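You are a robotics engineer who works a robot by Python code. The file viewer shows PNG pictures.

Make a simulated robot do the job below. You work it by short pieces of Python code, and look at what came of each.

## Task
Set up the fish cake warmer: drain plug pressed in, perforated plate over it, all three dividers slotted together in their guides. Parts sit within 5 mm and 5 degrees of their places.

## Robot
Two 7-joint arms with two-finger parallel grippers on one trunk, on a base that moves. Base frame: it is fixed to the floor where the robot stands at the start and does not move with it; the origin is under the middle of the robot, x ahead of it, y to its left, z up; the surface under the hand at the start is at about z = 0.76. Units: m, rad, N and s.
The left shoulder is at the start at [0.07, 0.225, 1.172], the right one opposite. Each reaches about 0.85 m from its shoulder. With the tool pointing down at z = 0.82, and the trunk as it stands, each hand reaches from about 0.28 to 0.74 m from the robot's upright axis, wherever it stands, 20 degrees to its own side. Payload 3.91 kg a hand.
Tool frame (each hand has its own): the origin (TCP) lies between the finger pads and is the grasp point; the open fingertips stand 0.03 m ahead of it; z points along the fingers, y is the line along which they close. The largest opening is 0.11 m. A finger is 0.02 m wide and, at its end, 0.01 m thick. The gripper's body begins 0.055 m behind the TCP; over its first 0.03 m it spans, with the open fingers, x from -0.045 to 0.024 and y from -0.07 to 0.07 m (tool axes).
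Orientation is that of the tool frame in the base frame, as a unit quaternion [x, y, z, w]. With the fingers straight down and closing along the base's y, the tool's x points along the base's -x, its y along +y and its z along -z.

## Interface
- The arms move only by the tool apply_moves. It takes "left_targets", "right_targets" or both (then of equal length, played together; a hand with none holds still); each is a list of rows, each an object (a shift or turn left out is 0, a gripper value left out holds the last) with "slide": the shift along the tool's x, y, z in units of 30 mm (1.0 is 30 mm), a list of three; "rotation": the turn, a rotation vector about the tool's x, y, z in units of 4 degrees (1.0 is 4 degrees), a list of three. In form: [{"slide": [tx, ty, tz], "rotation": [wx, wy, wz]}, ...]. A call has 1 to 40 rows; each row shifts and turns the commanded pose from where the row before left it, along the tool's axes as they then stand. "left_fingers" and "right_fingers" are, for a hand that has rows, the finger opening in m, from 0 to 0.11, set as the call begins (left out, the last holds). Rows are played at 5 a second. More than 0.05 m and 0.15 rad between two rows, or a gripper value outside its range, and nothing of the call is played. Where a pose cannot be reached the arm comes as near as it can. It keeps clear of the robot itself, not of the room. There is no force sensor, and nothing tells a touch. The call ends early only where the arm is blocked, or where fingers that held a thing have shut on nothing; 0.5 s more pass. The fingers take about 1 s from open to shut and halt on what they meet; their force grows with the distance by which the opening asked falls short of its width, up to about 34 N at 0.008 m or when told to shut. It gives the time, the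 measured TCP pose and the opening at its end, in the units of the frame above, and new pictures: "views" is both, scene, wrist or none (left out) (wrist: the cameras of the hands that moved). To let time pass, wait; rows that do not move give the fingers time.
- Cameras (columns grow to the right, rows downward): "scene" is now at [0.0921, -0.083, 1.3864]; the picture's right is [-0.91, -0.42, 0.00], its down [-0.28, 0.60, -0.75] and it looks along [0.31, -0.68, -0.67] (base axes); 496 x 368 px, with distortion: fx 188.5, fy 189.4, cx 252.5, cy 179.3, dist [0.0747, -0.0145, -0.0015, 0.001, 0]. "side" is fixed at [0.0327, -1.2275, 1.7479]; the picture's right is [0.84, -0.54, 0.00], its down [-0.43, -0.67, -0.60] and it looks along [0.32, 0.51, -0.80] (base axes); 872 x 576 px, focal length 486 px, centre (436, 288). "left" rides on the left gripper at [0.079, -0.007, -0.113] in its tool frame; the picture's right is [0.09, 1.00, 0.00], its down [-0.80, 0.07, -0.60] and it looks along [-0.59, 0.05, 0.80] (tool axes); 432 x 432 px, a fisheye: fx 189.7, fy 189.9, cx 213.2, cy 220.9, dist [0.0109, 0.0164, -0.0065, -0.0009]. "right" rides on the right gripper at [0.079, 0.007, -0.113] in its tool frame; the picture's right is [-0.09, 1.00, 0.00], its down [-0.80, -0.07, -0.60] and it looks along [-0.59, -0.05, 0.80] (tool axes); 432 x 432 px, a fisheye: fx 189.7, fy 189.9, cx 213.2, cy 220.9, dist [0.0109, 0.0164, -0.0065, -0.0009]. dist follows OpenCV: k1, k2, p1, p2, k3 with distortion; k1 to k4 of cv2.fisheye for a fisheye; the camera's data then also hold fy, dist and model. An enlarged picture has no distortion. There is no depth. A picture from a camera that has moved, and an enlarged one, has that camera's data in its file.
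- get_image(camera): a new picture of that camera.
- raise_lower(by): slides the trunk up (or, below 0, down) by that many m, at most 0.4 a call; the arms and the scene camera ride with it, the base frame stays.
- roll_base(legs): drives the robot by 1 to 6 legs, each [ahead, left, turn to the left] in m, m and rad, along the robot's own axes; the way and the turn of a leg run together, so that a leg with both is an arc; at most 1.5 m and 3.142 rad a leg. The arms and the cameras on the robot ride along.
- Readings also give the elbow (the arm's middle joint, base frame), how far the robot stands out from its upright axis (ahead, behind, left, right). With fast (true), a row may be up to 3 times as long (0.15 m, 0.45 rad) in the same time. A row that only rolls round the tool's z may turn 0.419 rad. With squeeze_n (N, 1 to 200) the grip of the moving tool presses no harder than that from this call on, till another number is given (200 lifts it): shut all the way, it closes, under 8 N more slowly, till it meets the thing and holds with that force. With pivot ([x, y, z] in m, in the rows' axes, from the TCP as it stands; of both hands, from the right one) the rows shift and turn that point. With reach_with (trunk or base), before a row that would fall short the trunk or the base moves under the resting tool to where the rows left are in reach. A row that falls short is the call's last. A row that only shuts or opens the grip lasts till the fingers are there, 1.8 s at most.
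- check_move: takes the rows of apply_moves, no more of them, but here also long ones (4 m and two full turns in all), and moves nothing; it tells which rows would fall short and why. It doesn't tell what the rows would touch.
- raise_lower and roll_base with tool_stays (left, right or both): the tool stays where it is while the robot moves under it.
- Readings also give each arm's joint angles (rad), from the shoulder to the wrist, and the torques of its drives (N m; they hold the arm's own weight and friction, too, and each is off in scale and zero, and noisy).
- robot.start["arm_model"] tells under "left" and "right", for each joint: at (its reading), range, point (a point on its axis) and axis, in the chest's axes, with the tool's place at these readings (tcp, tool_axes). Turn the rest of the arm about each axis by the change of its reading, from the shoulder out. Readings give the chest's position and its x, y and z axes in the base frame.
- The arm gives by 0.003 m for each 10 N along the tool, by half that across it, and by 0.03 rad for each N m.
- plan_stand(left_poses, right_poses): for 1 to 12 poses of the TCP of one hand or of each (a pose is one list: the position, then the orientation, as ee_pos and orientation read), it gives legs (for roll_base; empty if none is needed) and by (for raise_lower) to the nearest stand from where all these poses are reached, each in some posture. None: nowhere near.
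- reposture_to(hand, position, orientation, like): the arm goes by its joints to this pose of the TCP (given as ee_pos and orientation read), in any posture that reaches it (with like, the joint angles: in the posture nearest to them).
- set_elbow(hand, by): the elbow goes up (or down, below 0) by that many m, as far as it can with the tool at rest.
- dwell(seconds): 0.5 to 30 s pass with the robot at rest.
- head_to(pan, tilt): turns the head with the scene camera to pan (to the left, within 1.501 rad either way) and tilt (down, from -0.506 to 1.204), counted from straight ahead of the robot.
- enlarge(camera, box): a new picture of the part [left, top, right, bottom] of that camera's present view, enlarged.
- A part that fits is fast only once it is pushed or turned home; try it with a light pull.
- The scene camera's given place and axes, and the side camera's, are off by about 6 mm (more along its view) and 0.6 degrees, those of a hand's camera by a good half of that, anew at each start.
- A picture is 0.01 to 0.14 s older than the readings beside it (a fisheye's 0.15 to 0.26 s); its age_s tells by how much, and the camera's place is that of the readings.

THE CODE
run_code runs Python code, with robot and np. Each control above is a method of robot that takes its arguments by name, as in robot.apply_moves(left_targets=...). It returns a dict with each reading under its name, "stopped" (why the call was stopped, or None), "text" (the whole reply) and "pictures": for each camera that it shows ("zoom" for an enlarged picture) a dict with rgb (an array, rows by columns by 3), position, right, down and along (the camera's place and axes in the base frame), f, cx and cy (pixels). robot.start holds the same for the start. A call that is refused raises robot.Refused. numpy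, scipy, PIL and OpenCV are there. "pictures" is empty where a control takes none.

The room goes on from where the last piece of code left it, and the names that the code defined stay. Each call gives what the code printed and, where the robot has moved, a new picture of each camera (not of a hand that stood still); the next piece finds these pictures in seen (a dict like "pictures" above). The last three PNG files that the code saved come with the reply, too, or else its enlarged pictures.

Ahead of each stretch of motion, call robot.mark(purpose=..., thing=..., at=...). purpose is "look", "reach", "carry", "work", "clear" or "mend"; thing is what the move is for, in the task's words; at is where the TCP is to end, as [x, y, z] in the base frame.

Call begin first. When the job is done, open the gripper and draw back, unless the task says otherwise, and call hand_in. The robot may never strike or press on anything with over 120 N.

Request:
begin()

```text
The code runs in /workdir/runs/start0.
t: 0.0
left_ee_pos: [0.4856, -0.0316, 1.0973]
left_orientation: [0.0, 1.0, 0.001, -0.001]
left_gripper_width: 0.1102
left_joint angles: [2.597, -0.103, -2.367, 1.52, -0.656, 1.056, -3.002]
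left_joint torques: [14.09, 6.46, 2.37, -7.26, 0.07, 0.04, 0.11]
left_elbow: [0.239, 0.1818, 1.4178]
right_ee_pos: [0.4049, -0.4654, 1.11]
right_orientation: [0.001, 1.0, -0.001, -0.002]
right_gripper_width: 0.1101
right_joint angles: [-0.075, 2.286, 0.11, 1.703, -1.466, 0.705, 1.812]
right_joint torques: [9.81, 11.25, 6.34, -3.63, -0.05, -0.05, 0.05]
right_elbow: [0.1039, -0.4519, 1.3675]
trunk travel left (down, up): [-0.667, 0.273]
robot x, y, heading: [-0.0032, 0.0037, 0.002]
stands out: [0.53, 0.265, 0.283, 0.536]
chest position: [0.004, -0.0022, 1.1719]
chest axes: [[1.0, 0.0, -0.0034], [0.0, 1.0, 0.0022], [0.0034, -0.0022, 1.0]]
head pan, tilt: [-1.133, 0.726]
at 0 s; pictures: scene, right, left, side
```

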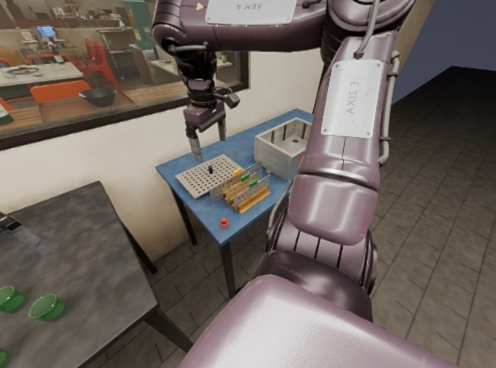

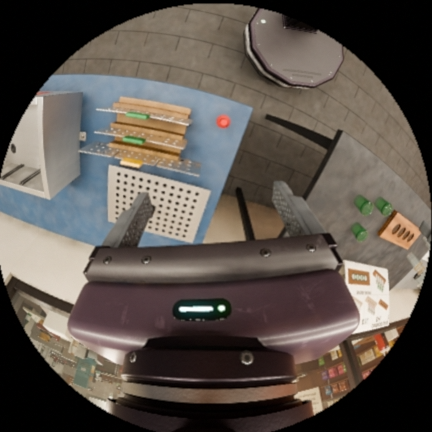

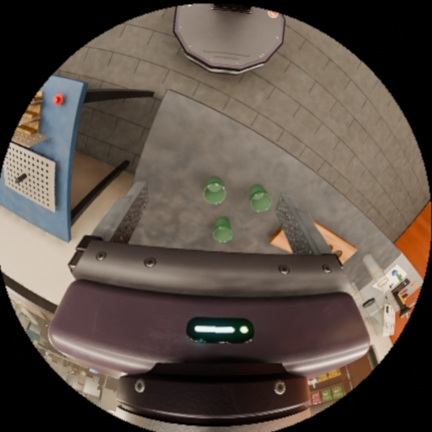

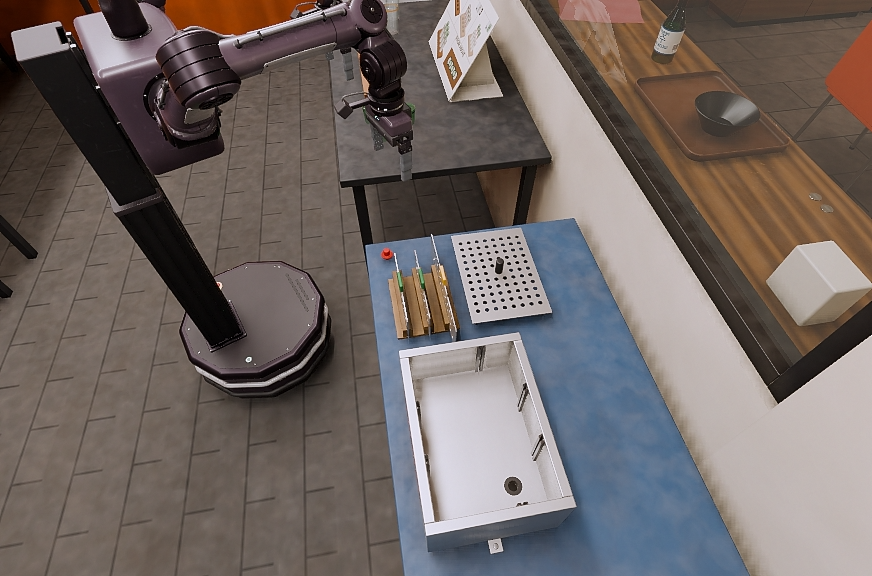

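```python
import json, cv2
from PIL import Image
print(robot.start.keys())
for k,v in robot.start['pictures'].items():
    print(k,{a:b for a,b in v.items() if a!='rgb'})
print(robot.start['arm_model'])
Z={}
for n,b in dict(rack=[360,220,480,350],warm=[385,320,595,560],plate=[440,215,570,335]).items():
    r=robot.enlarge(camera='side',box=b)
    Z[n]=r['pictures']['zoom']
    print({a:b for a,b in Z[n].items() if a!='rgb'},Z[n]['rgb'].shape)
```

```text
dict_keys(['stopped', 'text', 't', 'left_ee_pos', 'left_orientation', 'left_gripper_width', 'left_joint angles', 'left_joint torques', 'left_elbow', 'right_ee_pos', 'right_orientation', 'right_gripper_width', 'right_joint angles', 'right_joint torques', 'right_elbow', 'trunk travel left (down, up)', 'robot x, y, heading', 'stands out', 'chest position', 'chest axes', 'head pan, tilt', 'pictures', 'arm_model'])
scene {'position': array([ 0.0921, -0.083 ,  1.3864]), 'right': array([-0.9058, -0.4238,  0.0022]), 'down': array([-0.284 ,  0.6031, -0.7454]), 'along': array([ 0.3146, -0.6758, -0.6666]), 'f': 188.5, 'cx': 252.5, 'cy': 179.3, 'fy': 189.4, 'dist': array([ 0.0747, -0.0145, -0.0015,  0.001 ,  0.    ]), 'model': 'radial', 'age_s': 0.023}
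right {'position': array([ 0.3266, -0.4581,  1.2213]), 'right': array([0.0883, 0.9961, 0.0018]), 'down': array([ 0.8019, -0.0722,  0.5932]), 'along': array([ 0.591 , -0.0509, -0.8051]), 'f': 189.7, 'cx': 213.2, 'cy': 220.9, 'fy': 189.9, 'dist': array([ 0.0109,  0.0164, -0.0065, -0.0009]), 'model': 'fisheye', 'age_s': 0.164}
left {'position': array([ 0.4072, -0.0392,  1.2099]), 'right': array([-0.0881,  0.9961,  0.0018]), 'down': array([0.8022, 0.0698, 0.5931]), 'along': array([ 0.5906,  0.0537, -0.8051]), 'f': 189.7, 'cx': 213.2, 'cy': 220.9, 'fy': 189.9, 'dist': array([ 0.0109,  0.0164, -0.0065, -0.0009]), 'model': 'fisheye', 'age_s': 0.215}
side {'position': array([ 0.0327, -1.2275,  1.7479]), 'right': array([ 0.8438, -0.5366,  0.    ]), 'down': array([-0.4283, -0.6736, -0.6024]), 'along': array([ 0.3232,  0.5083, -0.7982]), 'f': 485.9, 'cx': 436.0, 'cy': 288.0, 'age_s': 0.017}
{'left': {'at': [2.59757, -0.10297, -2.36597, 1.52071, -0.65624, 1.05592, -3.00162], 'range': [[-1.15192, 2.96706], [-0.40143, 2.56563], [-2.56563, 2.56563], [0.03491, 2.51327], [-1.46608, 1.46608], [-2.00713, 2.00713], [-3.00197, 3.00197]], 'point': [[0.066, 0.1576, 0.0001], [0.066, 0.2276, -0.0001], [0.112, 0.2185, 0.0767], [0.231, 0.1833, 0.2473], [0.4117, -0.018, 0.1553], [0.4766, -0.0272, 0.1187], [0.4769, -0.0274, 0.0637]], 'axis': [[0.0, -1.0, 0.0022], [-0.8574, 0.0011, 0.5146], [-0.5119, 0.1009, -0.8531], [0.6381, 0.7095, -0.299], [-0.4824, 0.0658, -0.8735], [0.1395, 0.9902, -0.0024], [-0.0059, 0.0033, 1.0]], 'slides': [False, False, False, False, False, False, False], 'tcp': [0.4777, -0.0278, -0.0713], 'tool_axes': [[-1.0, 0.0, -0.0059], [0.0, 1.0, -0.0033], [0.0059, -0.0033, -1.0]]}, 'right': {'at': [-0.07505, 2.28656, 0.11048, 1.70309, -1.46538, 0.70511, 1.81218], 'range': [[-1.15192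, 2.96706], [-0.40143, 2.56563], [-2.56563, 2.56563], [0.03491, 2.51327], [-1.46608, 1.46608], [-2.00713, 2.00713], [-3.00197, 3.00197]], 'point': [[0.066, -0.1524, 0.0008], [0.066, -0.2224, 0.0009], [0.0702, -0.2902, 0.06], [0.1, -0.447, 0.198], [0.3835, -0.4129, 0.1896], [0.3955, -0.4604, 0.1328], [0.3958, -0.4606, 0.0778]], 'axis': [[0.0, -1.0, 0.0022], [-0.9974, 0.0002, 0.0715], [0.0469, -0.7532, 0.6561], [-0.0562, 0.6538, 0.7546], [0.1782, -0.7371, 0.6519], [0.971, 0.239, 0.0049], [0.0059, -0.0036, -1.0]], 'slides': [False, False, False, False, False, False, False], 'tcp': [0.3966, -0.461, -0.0572], 'tool_axes': [[-1.0, 0.0, -0.0059], [0.0, 1.0, -0.0036], [0.0059, -0.0036, -1.0]]}}
{'position': array([ 0.0327, -1.2275,  1.7479]), 'right': array([ 0.8438, -0.5366,  0.    ]), 'down': array([-0.4283, -0.6736, -0.6024]), 'along': array([ 0.3232,  0.5083, -0.7982]), 'f': 2152.8, 'cx': 506.9, 'cy': 301.3, 'age_s': 0.017} (576, 872, 3)
{'position': array([ 0.0327, -1.2275,  1.7479]), 'right': array([ 0.8438, -0.5366,  0.    ]), 'down': array([-0.4283, -0.6736, -0.6024]), 'along': array([ 0.3232,  0.5083, -0.7982]), 'f': 1166.1, 'cx': 306.4, 'cy': -76.8, 'age_s': 0.017} (576, 872, 3)
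{'position': array([ 0.0327, -1.2275,  1.7479]), 'right': array([ 0.8438, -0.5366,  0.    ]), 'down': array([-0.4283, -0.6736, -0.6024]), 'along': array([ 0.3232,  0.5083, -0.7982]), 'f': 2332.2, 'cx': 104.8, 'cy': 350.4, 'age_s': 0.017} (576, 872, 3)
at 0 s; pictures: 002_zoom.png, 003_zoom.png, 004_zoom.png
```

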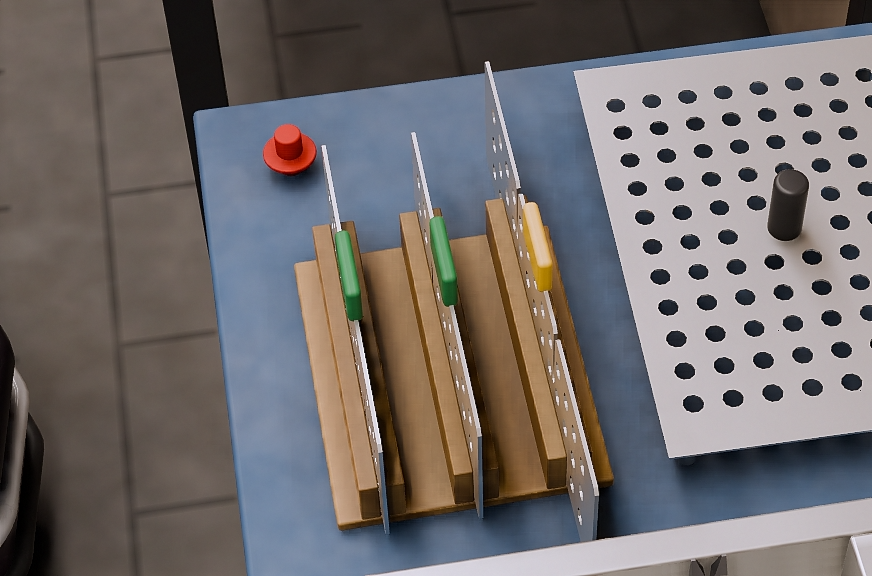

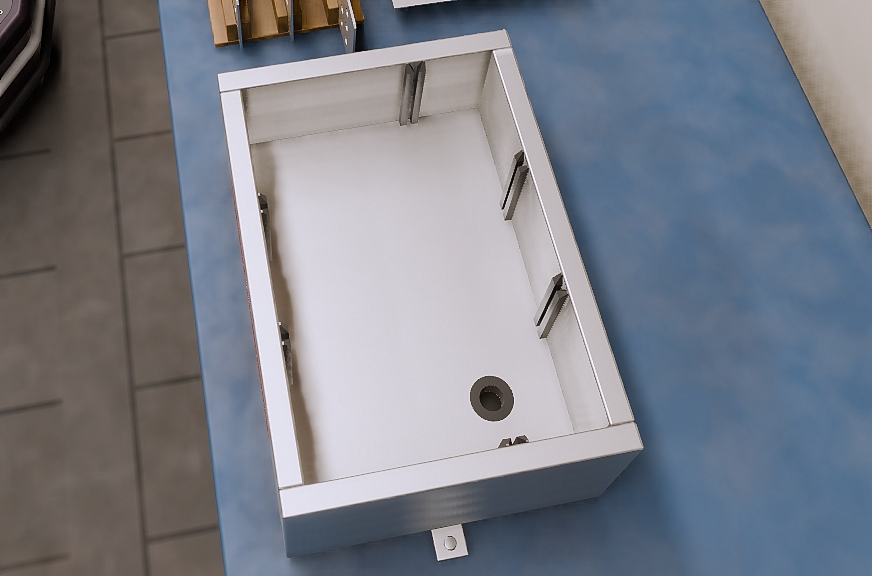

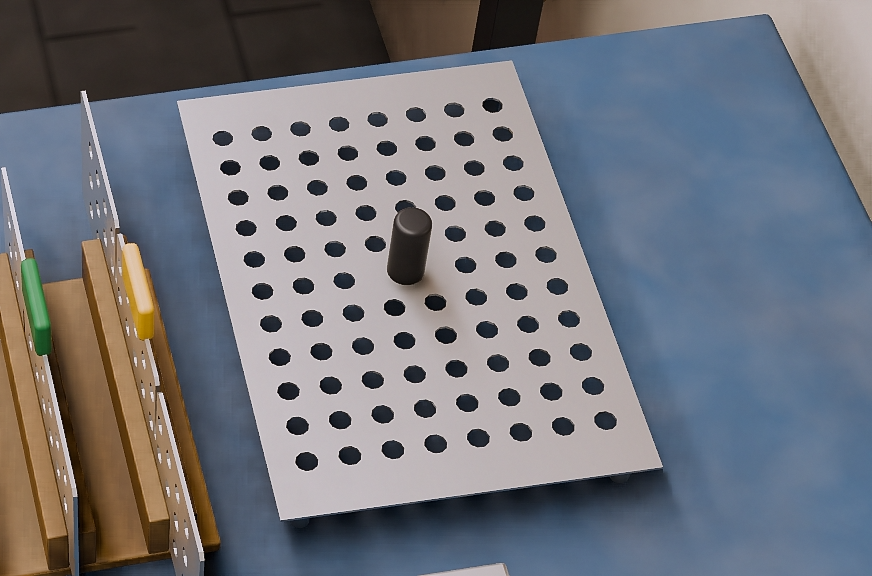

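```python
for n,(c,b) in dict(r_rack=('right',[70,80,240,200]),s_rack=('scene',[170,140,290,235]),r_warm=('right',[0,80,110,210])).items():
    r=robot.enlarge(camera=c,box=b)
    Z[n]=r['pictures']['zoom']
    print({a:b for a,b in Z[n].items() if a!='rgb'},Z[n]['rgb'].shape)
```

```text
{'position': array([ 0.3266, -0.4581,  1.2213]), 'right': array([0.0883, 0.9961, 0.0018]), 'down': array([ 0.8019, -0.0722,  0.5932]), 'along': array([ 0.591 , -0.0509, -0.8051]), 'f': 313.4, 'cx': 377.4, 'cy': 418.8, 'age_s': 0.164} (432, 432, 3)
{'position': array([ 0.0921, -0.083 ,  1.3864]), 'right': array([-0.9058, -0.4238,  0.0022]), 'down': array([-0.284 ,  0.6031, -0.7454]), 'along': array([ 0.3146, -0.6758, -0.6666]), 'f': 738.8, 'cx': 334.4, 'cy': 152.5, 'age_s': 0.023} (369, 496, 3)
{'position': array([ 0.3266, -0.4581,  1.2213]), 'right': array([0.0883, 0.9961, 0.0018]), 'down': array([ 0.8019, -0.0722,  0.5932]), 'along': array([ 0.591 , -0.0509, -0.8051]), 'f': 207.6, 'cx': 445.1, 'cy': 445.1, 'age_s': 0.164} (432, 432, 3)
at 0 s; pictures: 005_zoom.png, 006_zoom.png, 007_zoom.png
```

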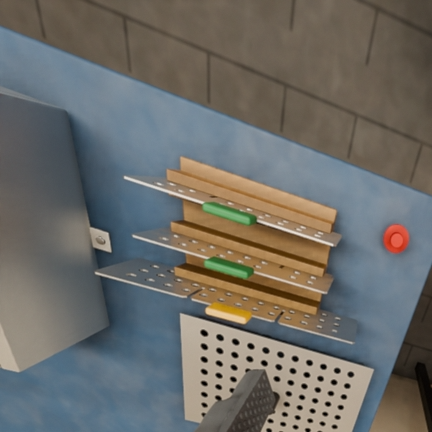

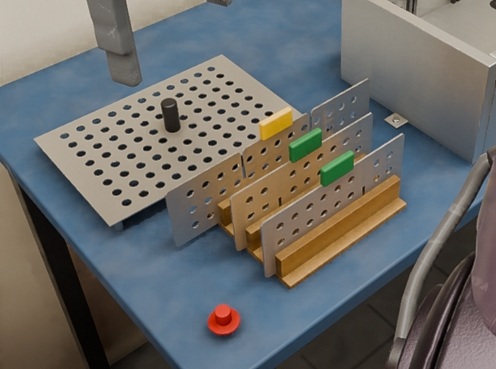

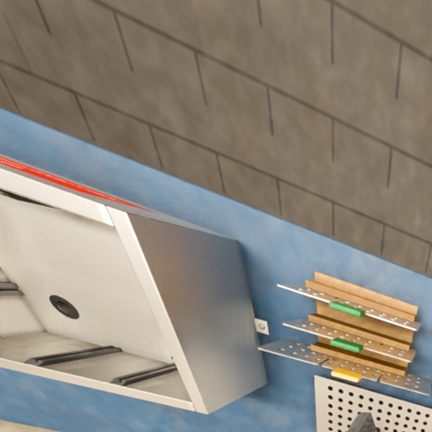

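```python
def zoom(c,b,name=None,scale=1,save=True):
    r=robot.enlarge(camera=c,box=b)
    p=r['pictures']['zoom']
    if name: Z[name]=p
    if save:
        im=Image.fromarray(p['rgb'])
        if scale!=1: im=im.resize((int(im.width*scale),int(im.height*scale)),Image.BICUBIC)
        im.save((name or 'z')+'.png')
    return p
zoom('scene',[205,155,280,220],'s_rack2',2)
zoom('scene',[205,205,245,240],'s_plug',2)
zoom('right',[75,90,205,185],'r_rack2',2)
```

```text
at 0 s; pictures: s_rack2.png, s_plug.png, r_rack2.png
```

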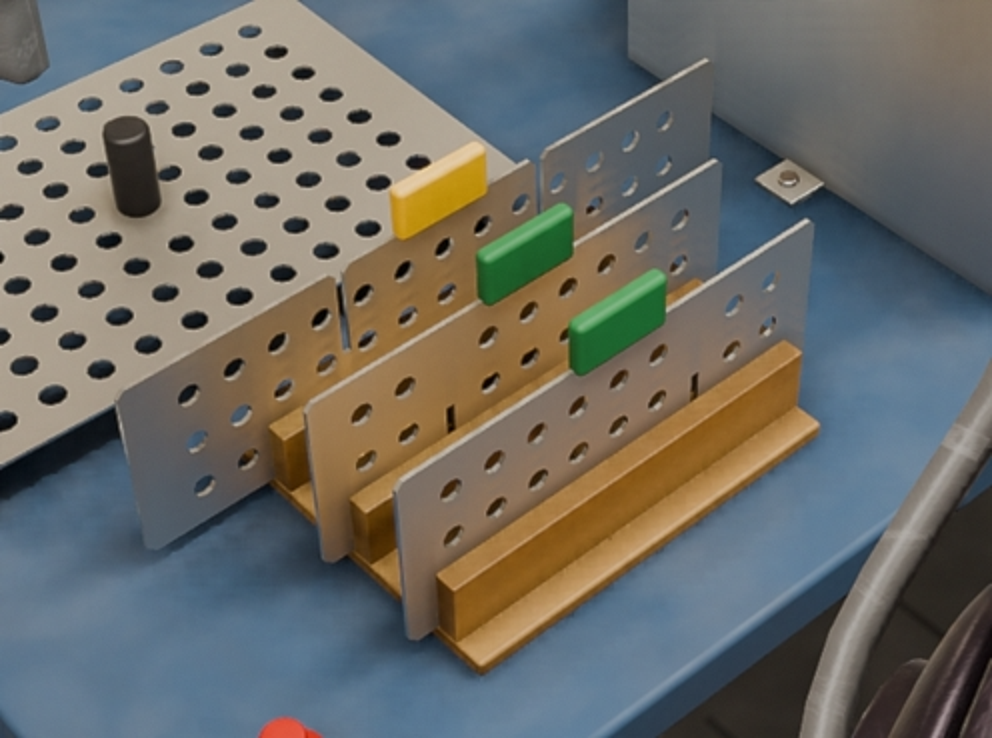

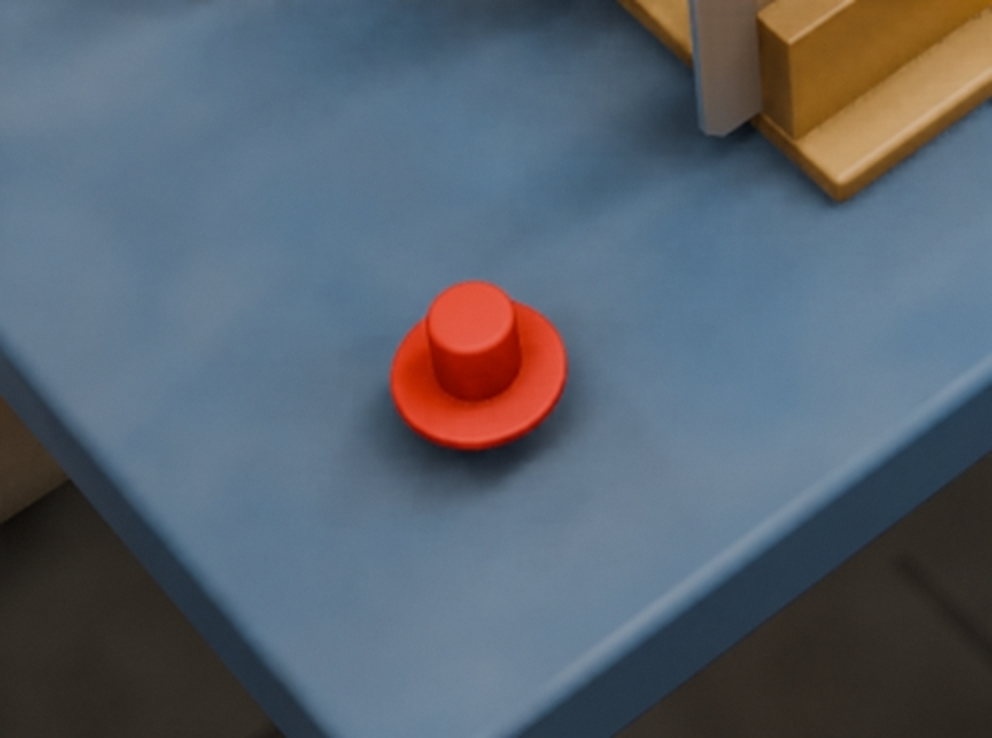

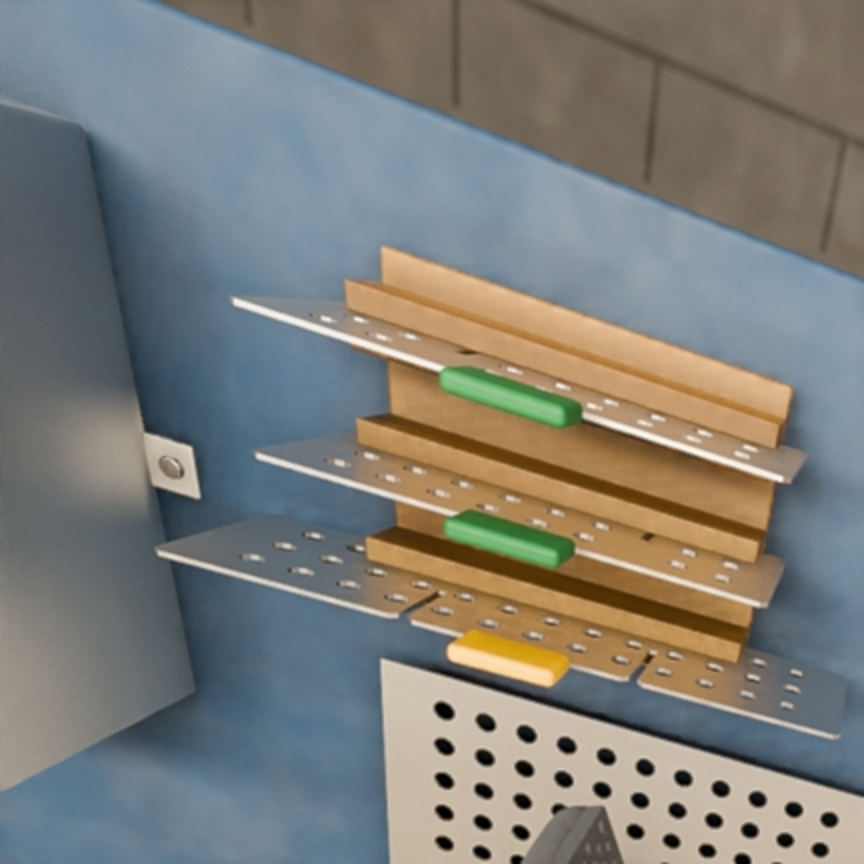

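```python
from scipy.spatial.transform import Rotation as Rot
from scipy.optimize import least_squares
np.set_printoptions(precision=4,suppress=True,linewidth=150)
def camR(p):
    M=np.array([p['right'],p['down'],p['along']]).T
    u,s,vt=np.linalg.svd(M); return u@vt
def Kof(p): return np.array([[p['f'],0,p['cx']],[0,p.get('fy',p['f']),p['cy']],[0,0,1.]])
def ray(p,uv):
    uv=np.array(uv,float).reshape(1,1,2)
    m=p.get('model')
    if m=='fisheye': n=cv2.fisheye.undistortPoints(uv,Kof(p),np.array(p['dist'],float)).ravel()
    elif m=='radial': n=cv2.undistortPoints(uv,Kof(p),np.array(p['dist'],float)).ravel()
    else: n=np.array([(uv[0,0,0]-p['cx'])/p['f'],(uv[0,0,1]-p['cy'])/p.get('fy',p['f'])])
    d=camR(p)@np.array([n[0],n[1],1]); return np.array(p['position'],float),d/np.linalg.norm(d)
def proj(p,X):
    X=np.atleast_2d(X).astype(float)
    c=(X-p['position'])@camR(p)
    m=p.get('model')
    if m=='fisheye': return cv2.fisheye.projectPoints(c.reshape(-1,1,3),np.zeros(3),np.zeros(3),Kof(p),np.array(p['dist'],float))[0].reshape(-1,2)
    if m=='radial': return cv2.projectPoints(c.reshape(-1,1,3),np.zeros(3),np.zeros(3),Kof(p),np.array(p['dist'],float))[0].reshape(-1,2)
    return np.c_[p['f']*c[:,0]/c[:,2]+p['cx'],p.get('fy',p['f'])*c[:,1]/c[:,2]+p['cy']]
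def tri(obs):
    A=np.zeros((3,3));b=np.zeros(3);rs=[]
    for p,uv in obs:
        o,d=ray(p,uv);M=np.eye(3)-np.outer(d,d);A+=M;b+=M@o;rs.append((o,M))
    X=np.linalg.solve(A,b)
    return X,np.array([np.linalg.norm(M@(X-o)) for o,M in rs])
def onz(p,uv,z):
    o,d=ray(p,uv);return o+d*(z-o[2])/d[2]
h=lambda u,v:(u/2,v/2)
OBS=dict(
 plug=[('rack',(287.5,133)),('s_plug',h(471,317)),('r_rack',(397,240))],
 knob=[('rack',(791,181)),('s_rack2',h(126,129))],
 d1a=[('rack',(324,147)),('s_rack2',h(400,481)),('r_rack2',h(790,481))],
 d1b=[('rack',(381,452)),('s_rack2',h(810,221)),('r_rack2',h(232,301))],
 d2a=[('rack',(413,134)),('s_rack2',h(308,402)),('r_rack2',h(765,604))],
 d2b=[('rack',(479,435)),('s_rack2',h(715,160)),('r_rack2',h(256,455))],
 d3a=[('rack',(487,63)),('s_rack2',h(119,397)),('r_rack2',h(838,736))],
 d3b=[('rack',(597,494)),('s_rack2',h(706,60)),('r_rack2',h(158,551))],
 bolt=[('s_rack2',h(789,177)),('r_rack2',h(171,466))],
 pl_a=[('plate',(178,101)),('s_rack',(108,224)),('r_rack',(373,369))],
 pl_b=[('plate',(281,519)),('r_rack2',h(381,658))],
 pl_c=[('plate',(662,467)),('s_rack',(221,54))],
 pl_d=[('plate',(512,61)),('s_rack',(34,139))],
 w_a=[('warm',(218,74)),('r_warm',(129,211))],
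 w_d=[('warm',(507,30)),('r_warm',(207,414))],
 drain=[('warm',(492,398)),('r_warm',(64,307))],
 rk1=[('rack',(295,264)),('s_rack2',h(482,668)),('r_rack2',h(792,387))],
 rk2=[('rack',(337,524)),('s_rack2',h(819,424)),('r_rack2',h(382,247))],
)
P={}
for k,o in OBS.items():
    X,r=tri([(Z[n],uv) for n,uv in o]);P[k]=X;print(k,X,r)
```

```text
plug [ 0.3797 -0.4369  0.7818] [0.0014 0.0015 0.0011]
knob [ 0.586  -0.6529  0.822 ] [0.0017 0.0017]
d1a [ 0.3703 -0.5067  0.8438] [0.0004 0.0021 0.0018]
d1b [ 0.2948 -0.6978  0.8422] [0.0012 0.0029 0.0023]
d2a [ 0.4169 -0.5254  0.8447] [0.0002 0.0013 0.0012]
d2b [ 0.342  -0.7156  0.843 ] [0.0007 0.0022 0.0022]
d3a [ 0.4806 -0.5011  0.8432] [0.0008 0.0017 0.0009]
d3b [ 0.3722 -0.7764  0.8432] [0.0007 0.0024 0.002 ]
bolt [ 0.3484 -0.8296  0.7456] [0.0017 0.0017]
pl_a [ 0.5549 -0.4838  0.7791] [0.0002 0.001  0.0011]
pl_b [ 0.4426 -0.7452  0.7791] [0.0001 0.0001]
pl_c [ 0.6196 -0.823   0.7794] [0.0015 0.0015]
pl_d [ 0.7326 -0.5611  0.7792] [0.0011 0.0011]
w_a [ 0.2296 -0.7808  0.9007] [0.0002 0.0002]
w_d [ 0.4574 -0.877   0.9038] [0.0002 0.0002]
drain [ 0.2896 -1.0932  0.8039] [0.0008 0.0008]
rk1 [ 0.3428 -0.5084  0.7569] [0.0016 0.0024 0.0015]
rk2 [ 0.2763 -0.6757  0.7581] [0.0013 0.0029 0.0026]
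at 0 s; pictures: none, as the robot has not moved
```

```python
zoom('side',[470,420,590,520],'sd_drain')
zoom('side',[440,325,560,420],'sd_far')
zoom('side',[325,85,445,190],'sd_grip')
```

```text
at 0 s; pictures: sd_drain.png, sd_far.png, sd_grip.png
```

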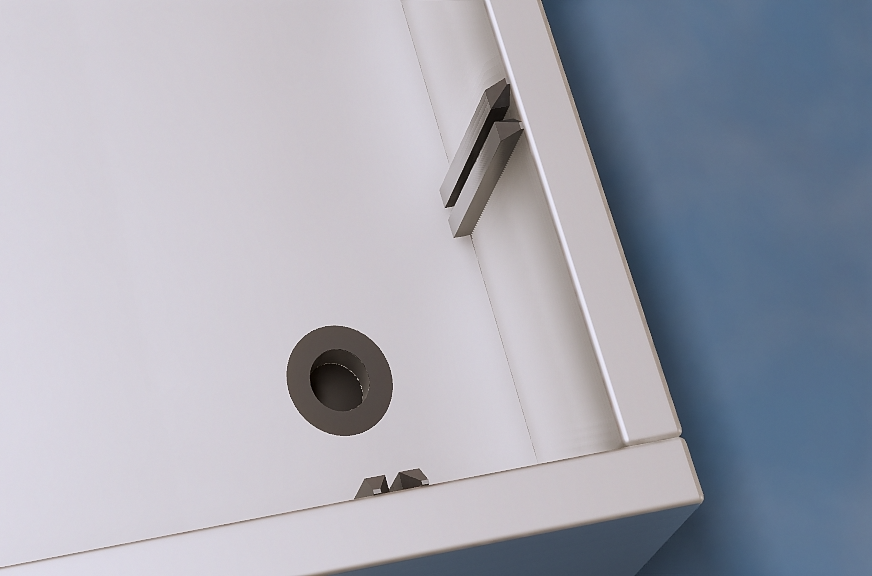

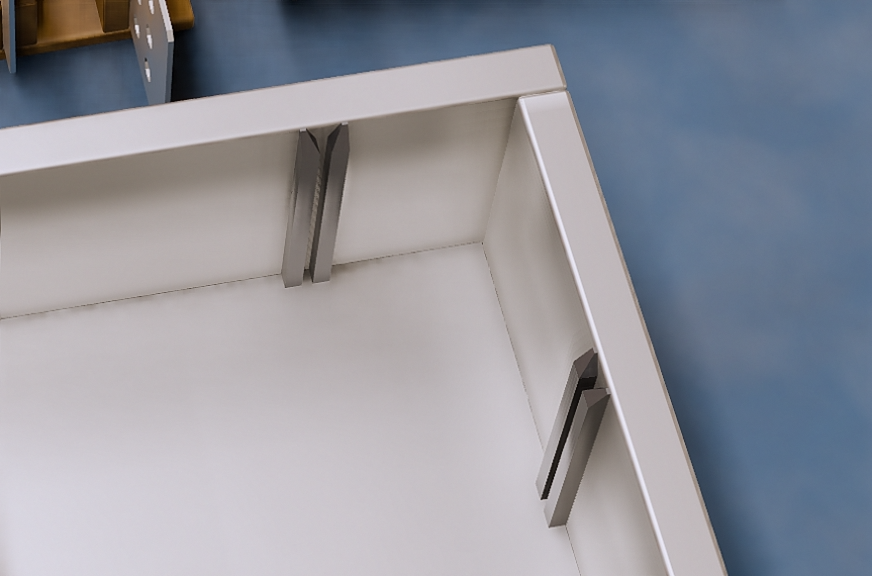

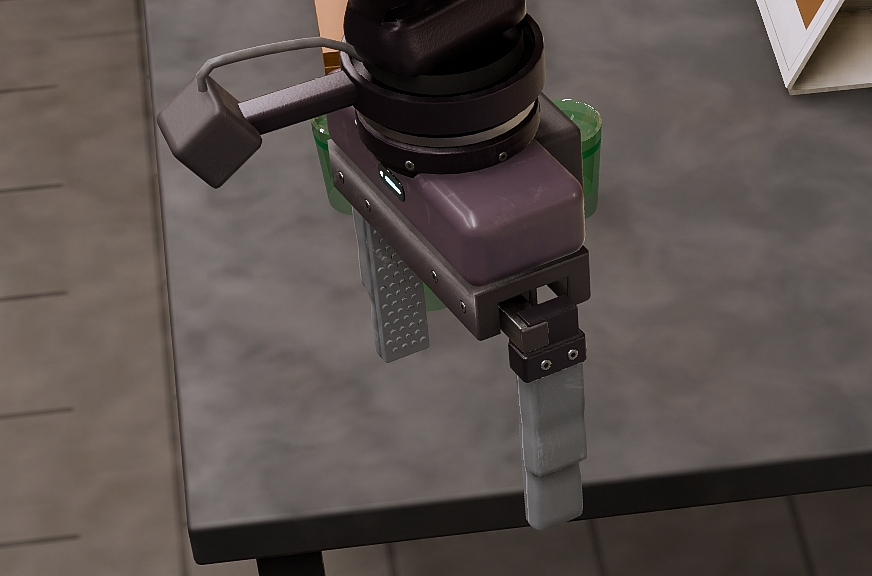

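```python
zr=0.902
W={}
W['oa']=onz(Z['warm'],(218,74),zr);W['od']=onz(Z['sd_far'],(552,44),zr);W['oc']=onz(Z['sd_drain'],(703,499),zr);W['ob']=onz(Z['warm'],(282,517),zr)
W['id']=onz(Z['sd_far'],(517,97),zr);W['ic']=onz(Z['sd_drain'],(626,446),zr);W['ia']=onz(Z['warm'],(241,89),zr);W['ib']=onz(Z['warm'],(302,484),zr)
for a,b in [('oa','od'),('ob','oc'),('oa','ob'),('od','oc'),('ia','id'),('id','ic')]:
    d=W[b]-W[a];print(a,b,np.linalg.norm(d),np.degrees(np.arctan2(d[1],d[0])))
TH=np.radians(-23.0)
def T(X):
    X=np.asarray(X,float);return Rot.from_euler('z',-TH).apply(X)
def Ti(X): return Rot.from_euler('z',TH).apply(np.asarray(X,float))
for k in W: print(k,T(W[k]))
for k in P: print(k,T(P[k]))
def vert(p,uv,xy):
    o,d=ray(p,uv);t=((np.array(xy[:2])-o[:2])@d[:2])/(d[:2]@d[:2]);return o+t*d
f=vert(Z['sd_far'],(482,241),W['id']);print('floor',T(f))
zf=f[2]
print('drain',T(onz(Z['sd_drain'],(339.5,380.5),zf)),[T(onz(Z['sd_drain'],q,zf)) for q in [(310,377),(369,384),(287,375),(393,386)]])
for n,q in [('sd_far',(304,130)),('sd_far',(344,124)),('sd_far',(594,352)),('sd_far',(607,392)),('sd_drain',(507,82)),('sd_drain',(521,125)),('sd_drain',(377,492)),('sd_drain',(425,483))]:
    print(n,q,T(onz(Z[n],q,zr)))
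S=robot.start['pictures']['side']
print('table',[T(onz(S,q,0.75)) for q in [(366,245),(574,218),(404,575),(750,575)]])
print('table2',[T(onz(S,q,0.76)) for q in [(340,181),(551,157),(335,100)]])
print('finger tip',[vert(Z['sd_grip'],q,[0.4049,-0.4654+0.055]) for q in [(408,355)]])
print(proj(Z['sd_grip'],[[0.4049+a,-0.4654+b,1.08] for a in (-.01,.01) for b in (-.065,.055)]))
```

```text
oa od 0.2466676220178226 -22.34515373643547
ob oc 0.24818708252743304 -22.611330044821027
oa ob 0.3368452460193377 -112.67918032678851
od oc 0.33799280425376965 -112.42092284641986
ia id 0.212747453627537 -22.521811206951465
id ic 0.3027067796239075 -112.34965837226046
oa [ 0.5167 -0.6297  0.902 ]
od [ 0.7633 -0.6269  0.902 ]
oc [ 0.7667 -0.9649  0.902 ]
ob [ 0.5186 -0.9666  0.902 ]
id [ 0.7464 -0.645   0.902 ]
ic [ 0.7498 -0.9477  0.902 ]
ia [ 0.5336 -0.6468  0.902 ]
ib [ 0.5347 -0.9491  0.902 ]
plug [ 0.5202 -0.2538  0.7818]
knob [ 0.7945 -0.3721  0.822 ]
d1a [ 0.5388 -0.3217  0.8438]
d1b [ 0.544  -0.5272  0.8422]
d2a [ 0.589  -0.3207  0.8447]
d2b [ 0.5944 -0.5251  0.843 ]
d3a [ 0.6382 -0.2734  0.8432]
d3b [ 0.6459 -0.5692  0.8432]
bolt [ 0.6448 -0.6275  0.7456]
pl_a [ 0.6998 -0.2285  0.7791]
pl_b [ 0.6986 -0.513   0.7791]
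pl_c [ 0.8919 -0.5154  0.7794]
pl_d [ 0.8936 -0.2303  0.7792]
w_a [ 0.5165 -0.629   0.9007]
w_d [ 0.7637 -0.6286  0.9038]
drain [ 0.6937 -0.8931  0.8039]
rk1 [ 0.5142 -0.334   0.7569]
rk2 [ 0.5183 -0.514   0.7581]
floor [ 0.7465 -0.6451  0.8016]
drain [ 0.6931 -0.8931  0.8016] [array([ 0.684 , -0.8905,  0.8016]), array([ 0.7023, -0.8957,  0.8016]), array([ 0.6768, -0.8886,  0.8016]), array([ 0.7098, -0.8976,  0.8016])]
sd_far (304, 130) [ 0.6738 -0.6457  0.902 ]
sd_far (344, 124) [ 0.6873 -0.6457  0.902 ]
sd_far (594, 352) [ 0.7462 -0.7388  0.902 ]
sd_far (607, 392) [ 0.7465 -0.7526  0.902 ]
sd_drain (507, 82) [ 0.7475 -0.8397  0.902 ]
sd_drain (521, 125) [ 0.7478 -0.8533  0.902 ]
sd_drain (377, 492) [ 0.6763 -0.948   0.902 ]
sd_drain (425, 483) [ 0.6904 -0.9479  0.902 ]
table [array([ 0.4674, -0.1961,  0.75  ]), array([ 1.0679, -0.19  ,  0.75  ]), array([ 0.4721, -0.9961,  0.75  ]), array([ 1.0795, -1.0972,  0.75  ])]
table2 [array([0.4101, 0.0703, 0.76  ]), array([1.0811, 0.0755, 0.76  ]), array([0.4129, 0.5137, 0.76  ])]
finger tip [array([ 0.4054, -0.4106,  1.076 ])]
[[534.2735 523.6395]
 [383.6007 355.2312]
 [579.9265 504.8288]
 [427.5646 338.5064]]
at 0 s; pictures: none, as the robot has not moved
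```

```python
tcp=np.array([0.4049,-0.4654,1.11])
for q in [(478,340),(589,298),(336,186)]:
    print(q,onz(Z['sd_grip'],q,1.165)-tcp)
for q in [(385,362),(429,347),(535,530),(582,513)]:
    print(q,onz(Z['sd_grip'],q,1.08)-tcp)
L=robot.start['pictures']['left'];tl=np.array(robot.start['left_ee_pos'])
pl=zoom('left',[55,150,385,330],'l_grip',2)
pp=zoom('side',[372,240,402,268],'sd_plug')
pp=zoom('left',[45,86,73,114],'l_plug',2)
```

```text
(478, 340) [-0.0241 -0.0592  0.055 ]
(589, 298) [ 0.021  -0.0595  0.055 ]
(336, 186) [-0.0235  0.0492  0.055 ]
(385, 362) [-0.0116  0.0509 -0.03  ]
(429, 347) [ 0.0079  0.0499 -0.03  ]
(535, 530) [-0.0116 -0.0683 -0.03  ]
(582, 513) [ 0.0083 -0.0694 -0.03  ]
at 0 s; pictures: l_grip.png, sd_plug.png, l_plug.png
```

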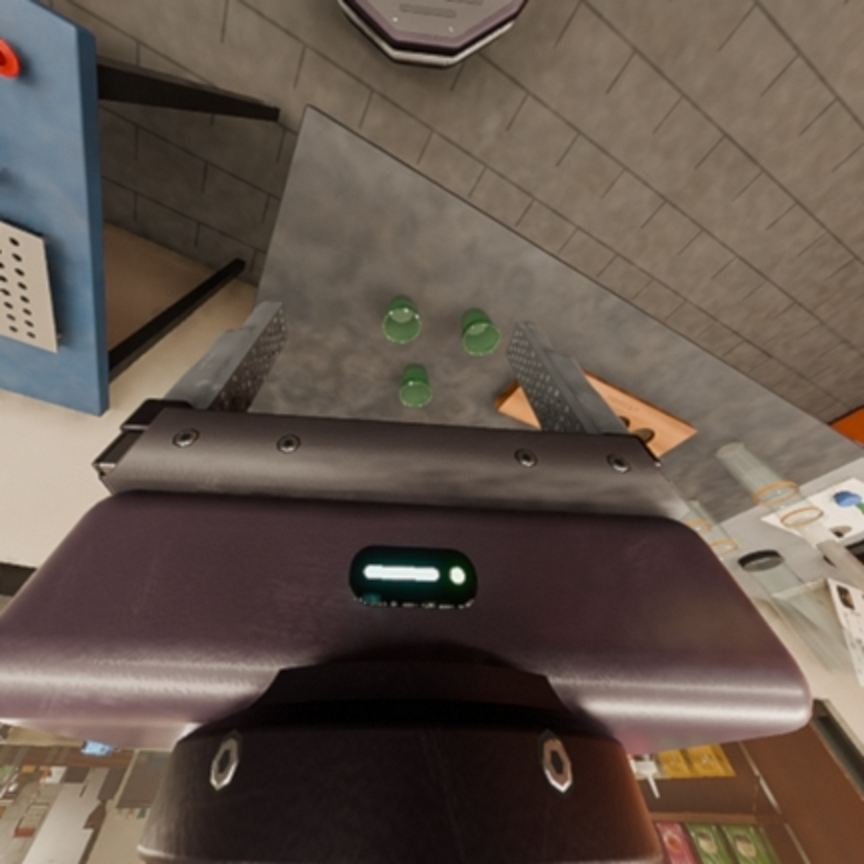

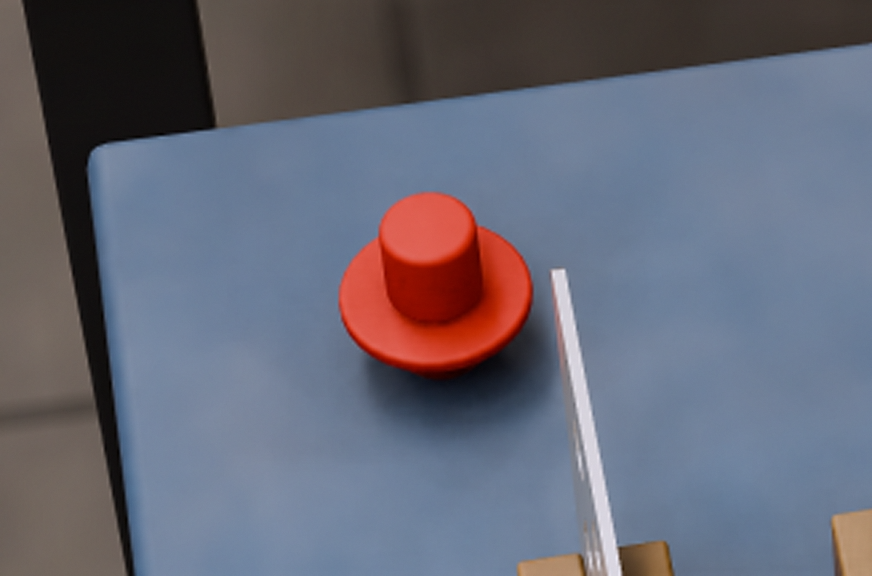

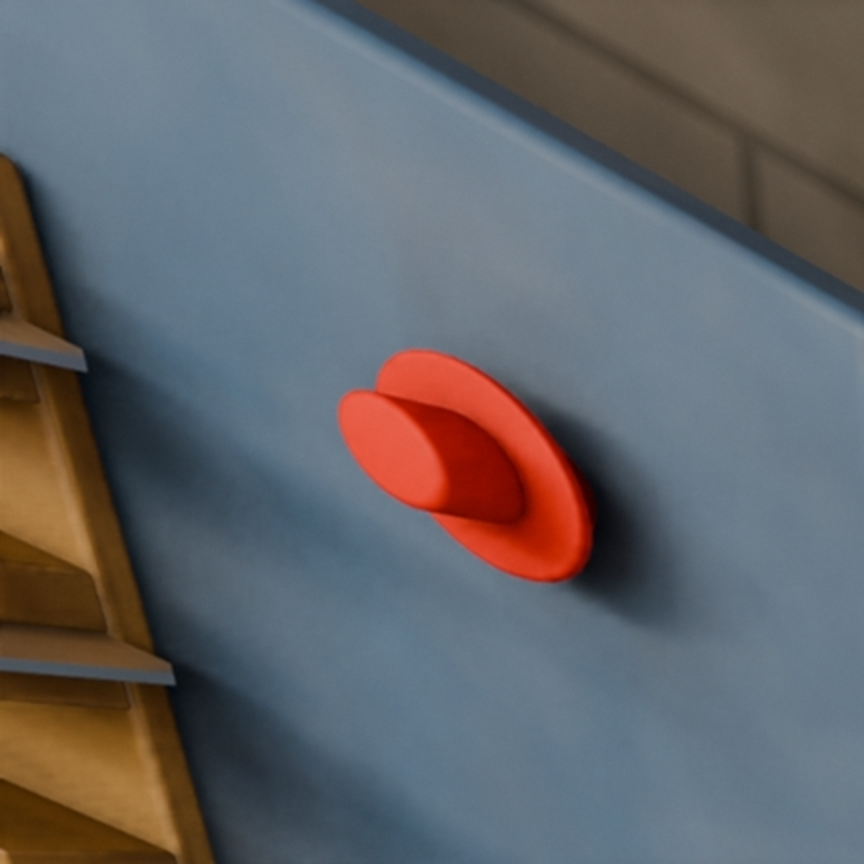

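```python
AM=robot.start['arm_model']
def fk(side,q,pts=False):
    m=AM[side];R=np.eye(3);t=np.zeros(3);out=[]
    for i in range(7):
        a=np.array(m['axis'][i]);a=a/np.linalg.norm(a);p=np.array(m['point'][i])
        out.append(R@p+t)
        Ri=Rot.from_rotvec(a*(q[i]-m['at'][i])).as_matrix()
        t=R@(p-Ri@p)+t;R=R@Ri
    TA=np.array(m['tool_axes']).T
    X=R@np.array(m['tcp'])+t
    return (X,R@TA,np.array(out)) if pts else (X,R@TA)
R0=np.diag([-1.,1,-1])
def ori(psi,tilt=0):  # in table frame; tilt about tool y
    return Rot.from_euler('z',psi,degrees=True).as_matrix()@R0@Rot.from_euler('y',tilt,degrees=True).as_matrix()
def ik(side,X,R,q0,w=0.003):
    rg=np.array(AM[side]['range']);q0=np.clip(q0,rg[:,0]+1e-4,rg[:,1]-1e-4)
    def f(q):
        x,r=fk(side,q);return np.r_[x-X,0.3*Rot.from_matrix(r@R.T).as_rotvec(),w*(q-q0)]
    s=least_squares(f,q0,bounds=(rg[:,0],rg[:,1]),max_nfev=30)
    return s.x,np.linalg.norm(s.fun[:6])
print(ori(135,13)[:,2])
def sim(side,stand,seq,zc=1.172,hd=0):
    q=np.array(AM[side]['at']);c=np.array([stand[0]+0.007,stand[1]-0.006,zc])
    x,r=fk(side,q);prev=np.r_[x+c,0,0]
    for nm,*p in seq:
        p=np.array(p,float);worst=0
        for s in np.linspace(0,1,7)[1:]:
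            a=prev+(p-prev)*s;q,e=ik(side,a[:3]-c,ori(a[3],a[4]),q);worst=max(worst,e)
        prev=p;print(nm.ljust(8),q.round(2),round(worst,4),(fk(side,q,True)[2][3]+c).round(2))
seq=[('plug',.52,-.254,.80,135,13),('up',.55,-.3,.98,135,13),('over',.693,-.893,.98,135,13),('drain',.693,-.893,.837,135,13),('over',.693,-.893,.98,135,13),
('knob',.795,-.372,.82,135,0),('up',.795,-.372,1.0,135,0),('pl',.641,-.797,.87,135,0),('d3',.642,-.421,.87,90,0),('up',.642,-.421,1.03,90,0),('d3p',.682,-.797,.94,90,0),
('d1',.541,-.424,.87,90,0),('up',.541,-.424,1.03,90,0),('d1p',.641,-.847,.94,180,0),('d2',.592,-.423,.87,270,0),('up',.592,-.423,1.03,270,0),('d2p',.641,-.746,.94,180,0)]
sim('left',(0.14,-0.76),seq)
print()
sim('right',(0.14,-0.45),seq)
```

```text
[ 0.1591 -0.1591 -0.9744]
plug     [ 2.27  1.68 -2.57  1.63 -1.12  0.08 -2.39] 0.0 [ 0.21 -0.24  1.14]
up       [ 0.31  1.7  -0.2   1.8  -1.47  0.27 -2.13] 0.0016 [ 0.22 -0.24  1.21]
over     [-1.15  2.57  1.26  1.9  -0.87  0.15 -0.95] 0.1694 [ 0.45 -0.39  1.27]
drain    [-1.15  2.57  0.96  1.96 -0.6   0.04 -0.99] 0.207 [ 0.46 -0.39  1.27]
over     [-1.15  2.57  1.26  1.9  -0.87  0.15 -0.95] 0.1982 [ 0.45 -0.39  1.27]
knob     [-1.15  2.57  0.35  1.21 -0.59  0.58 -1.58] 0.1226 [ 0.45 -0.38  1.26]
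up       [-1.15  2.57  0.87  0.86 -1.37  0.55 -2.12] 0.0547 [ 0.46 -0.39  1.27]
pl       [-1.15  2.57  1.04  1.96 -0.9   0.18 -0.97] 0.1418 [ 0.46 -0.39  1.27]
d3       [-1.01  2.33  0.58  1.65 -0.99  0.33 -2.39] 0.0993 [ 0.4  -0.33  1.27]
up       [-0.66  2.37  0.61  1.64 -1.29  0.58 -2.5 ] 0.0 [ 0.36 -0.34  1.34]
d3p      [-1.15  2.57  1.19  1.85 -1.04  0.25 -1.82] 0.1396 [ 0.45 -0.39  1.27]
d1       [-1.    1.94  0.76  2.02 -1.25  0.06 -2.4 ] 0.0913 [ 0.32 -0.26  1.22]
up       [-0.41  2.07  0.59  2.05 -1.47  0.46 -2.4 ] 0.0 [ 0.29 -0.28  1.31]
d1p      [-1.15  2.57  1.22  1.96 -1.01  0.24 -0.13] 0.161 [ 0.45 -0.39  1.27]
d2       [-1.12  2.07  0.85  1.82 -1.22  0.13  0.7 ] 0.1104 [ 0.36 -0.28  1.23]
up       [-0.64  2.16  0.75  1.84 -1.47  0.45  0.67] 0.0 [ 0.33 -0.3   1.31]
d2p      [-1.15  2.57  1.19  1.89 -1.13  0.26 -0.24] 0.0902 [ 0.45 -0.39  1.27]

plug     [-1.15  2.57  1.04  2.26 -0.78 -0.07  0.79] 0.2909 [ 0.46 -0.83  1.27]
up       [-1.15  2.57  1.42  2.18 -1.15  0.14  0.85] 0.275 [ 0.45 -0.83  1.28]
over     [-1.06  2.15  1.    1.41 -1.4   0.09 -0.41] 0.143 [ 0.37 -0.92  1.25]
drain    [-1.15  2.3   0.57  1.42 -0.88  0.15 -0.22] 0.0 [ 0.41 -0.9   1.24]
over     [-0.82  2.28  0.58  1.48 -1.17  0.28 -0.3 ] 0.0 [ 0.37 -0.9   1.3 ]
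knob     [-1.15  2.57  0.93  1.78 -0.69  0.18  0.46] 0.2515 [ 0.46 -0.83  1.27]
up       [-1.15  2.57  1.26  1.68 -1.    0.28  0.43] 0.2413 [ 0.45 -0.83  1.27]
pl       [-1.11  2.25  0.76  1.63 -1.11  0.26 -0.1 ] 0.1581 [ 0.4  -0.9   1.25]
d3       [-1.15  2.57  1.04  1.96 -0.9   0.18  1.39] 0.1416 [ 0.46 -0.83  1.27]
up       [-1.15  2.57  1.43  1.87 -1.28  0.33  1.37] 0.1341 [ 0.45 -0.83  1.28]
d3p      [-1.15  2.31  1.    1.43 -1.36  0.31  0.54] 0.0781 [ 0.41 -0.89  1.25]
d1       [-1.15  2.57  1.08  2.15 -0.94  0.13  1.56] 0.1158 [ 0.46 -0.83  1.27]
up       [-1.15  2.57  1.52  2.09 -1.34  0.37  1.59] 0.108 [ 0.45 -0.82  1.28]
d1p      [-1.08  2.11  0.96  1.54 -1.4   0.26 -1.11] 0.0429 [ 0.37 -0.93  1.24]
d2       [-1.15  2.57  1.06  2.05 -0.92  0.16 -1.68] 0.1264 [ 0.46 -0.83  1.27]
up       [-1.15  2.57  1.47  1.98 -1.32  0.35 -1.67] 0.1187 [ 0.45 -0.82  1.28]
d2p      [-1.15  2.25  1.08  1.68 -1.39  0.25 -0.82] 0.0664 [ 0.4  -0.9   1.25]
at 0 s; pictures: none, as the robot has not moved
```

```python
def ik2(side,X,R,q0):
    rg=np.array(AM[side]['range']).copy();rg[1,1]=1.45
    mid=rg.mean(1);hw=(rg[:,1]-rg[:,0])/2
    q0=np.clip(q0,rg[:,0]+1e-3,rg[:,1]-1e-3)
    def f(q):
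        x,r=fk(side,q);return np.r_[x-X,0.3*Rot.from_matrix(r@R.T).as_rotvec(),0.004*((q-mid)/hw)**5]
    s=least_squares(f,q0,bounds=(rg[:,0],rg[:,1]),max_nfev=40)
    return s.x,np.linalg.norm(s.fun[:6])
def sim2(stand,zc):
    q=np.array(AM['left']['at']);c=np.array([stand[0]+0.007,stand[1]-0.006,zc])
    for nm,*p in seq:
        q,e=ik2('left',np.array(p[:3])-c,ori(p[3],p[4]),q)
        print(nm.ljust(8),q.round(2),round(e,4),(fk('left',q,True)[2][3]+c).round(2))
sim2((0.16,-0.72),1.172);print();sim2((0.17,-0.74),1.25)
def Rb(psi,tilt=0): return Rot.from_euler('z',TH).as_matrix()@ori(psi,tilt)
poses=[list(Ti(p[:3]))+list(Rot.from_matrix(Rb(p[3],p[4])).as_quat()) for nm,*p in seq]
r=robot.plan_stand(left_poses=[poses[i] for i in (0,3,5,6,7,9,10,11,12,13,15,16)]);print(r['text'])
```

```text
plug     [ 2.09  1.45 -2.57  1.66 -1.    0.15 -2.17] 0.0464 [ 0.28 -0.2   1.18]
up       [ 2.68  1.45 -2.57  1.87 -1.47  0.23 -1.97] 0.0357 [ 0.27 -0.2   1.21]
over     [ 1.94 -0.29 -1.95  1.01 -1.13  0.44 -0.95] 0.0002 [ 0.5  -0.6   1.27]
drain    [ 1.49 -0.3  -1.79  0.83 -1.17 -0.   -1.21] 0.0002 [ 0.51 -0.61  1.15]
over     [ 1.94 -0.29 -1.95  1.01 -1.13  0.44 -0.95] 0.0002 [ 0.5  -0.6   1.27]
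knob     [ 1.57  0.43 -2.15  0.63 -1.2   0.45 -2.07] 0.0001 [ 0.51 -0.39  1.16]
up       [ 2.    0.39 -2.47  0.79 -1.34  0.79 -2.05] 0.0002 [ 0.5  -0.4   1.28]
pl       [ 1.82 -0.12 -2.06  1.32 -1.12  0.37 -0.9 ] 0.0 [ 0.52 -0.55  1.24]
d3       [ 1.91  0.93 -2.17  1.73 -1.23  0.15 -2.38] 0.0 [ 0.42 -0.27  1.23]
up       [ 2.46  0.81 -2.41  1.77 -1.34  0.53 -2.37] 0.0001 [ 0.38 -0.29  1.33]
d3p      [ 1.97 -0.18 -2.12  1.17 -1.14  0.61 -1.77] 0.0001 [ 0.51 -0.57  1.28]
d1       [ 2.    1.2  -2.21  2.13 -1.29  0.01 -2.26] 0.0001 [ 0.35 -0.23  1.21]
up       [ 2.71  1.05 -2.47  2.17 -1.44  0.48 -2.23] 0.0002 [ 0.31 -0.24  1.31]
d1p      [ 1.97 -0.28 -2.05  1.18 -1.16  0.58 -0.09] 0.0002 [ 0.5  -0.6   1.28]
d2       [ 1.94  1.07 -2.17  1.94 -1.26  0.07  0.83] 0.0 [ 0.39 -0.24  1.22]
up       [ 2.57  0.93 -2.43  1.98 -1.38  0.5   0.85] 0.0001 [ 0.35 -0.27  1.32]
d2p      [ 2.04  0.04 -2.09  1.53 -1.1   0.49 -0.09] 0.0 [ 0.5 -0.5  1.3]

plug     [ 1.81  1.45 -2.57  1.58 -0.67  0.17 -2.22] 0.0221 [ 0.29 -0.22  1.24]
up       [ 2.46  1.45 -2.57  1.79 -1.34  0.18 -2.06] 0.0452 [ 0.29 -0.22  1.28]
over     [ 1.76 -0.2  -1.91  1.12 -1.11  0.21 -0.97] 0.0001 [ 0.53 -0.6   1.3 ]
drain    [ 1.23 -0.23 -1.62  0.79 -1.13 -0.29 -1.42] 0.0001 [ 0.51 -0.61  1.16]
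over     [ 1.76 -0.2  -1.91  1.12 -1.11  0.21 -0.97] 0.0001 [ 0.53 -0.6   1.3 ]
knob     [ 1.37  0.35 -2.17  0.4  -1.08  0.51 -2.12] 0.0002 [ 0.52 -0.43  1.18]
up       [ 1.85  0.52 -2.3   0.84 -1.28  0.57 -2.04] 0.0001 [ 0.5  -0.38  1.31]
pl       [ 1.61 -0.06 -2.04  1.29 -1.12  0.16 -0.98] 0.0 [ 0.54 -0.55  1.25]
d3       [ 1.63  0.99 -2.04  1.65 -1.15 -0.   -2.49] 0.0 [ 0.42 -0.28  1.25]
up       [ 2.24  0.96 -2.32  1.81 -1.32  0.31 -2.4 ] 0.0001 [ 0.4  -0.28  1.35]
d3p      [ 1.79 -0.1  -2.09  1.22 -1.13  0.38 -1.79] 0.0 [ 0.53 -0.57  1.3 ]
d1       [ 1.61  1.25 -2.04  2.03 -1.18 -0.17 -2.41] 0.0001 [ 0.35 -0.24  1.24]
up       [ 2.47  1.24 -2.43  2.2  -1.43  0.22 -2.28] 0.0002 [ 0.32 -0.24  1.33]
d1p      [ 1.78 -0.21 -2.04  1.23 -1.15  0.36 -0.1 ] 0.0001 [ 0.53 -0.6   1.3 ]
d2       [ 1.59  1.13 -1.99  1.84 -1.18 -0.1   0.7 ] 0.0 [ 0.39 -0.26  1.24]
up       [ 2.34  1.09 -2.36  2.01 -1.36  0.26  0.81] 0.0001 [ 0.36 -0.26  1.34]
d2p      [ 1.83  0.11 -2.07  1.55 -1.11  0.27 -0.13] 0.0 [ 0.53 -0.5   1.32]
legs: [[0.0, -0.975, 0.0]]
by: 0.0
at 0 s; pictures: scene, side
```

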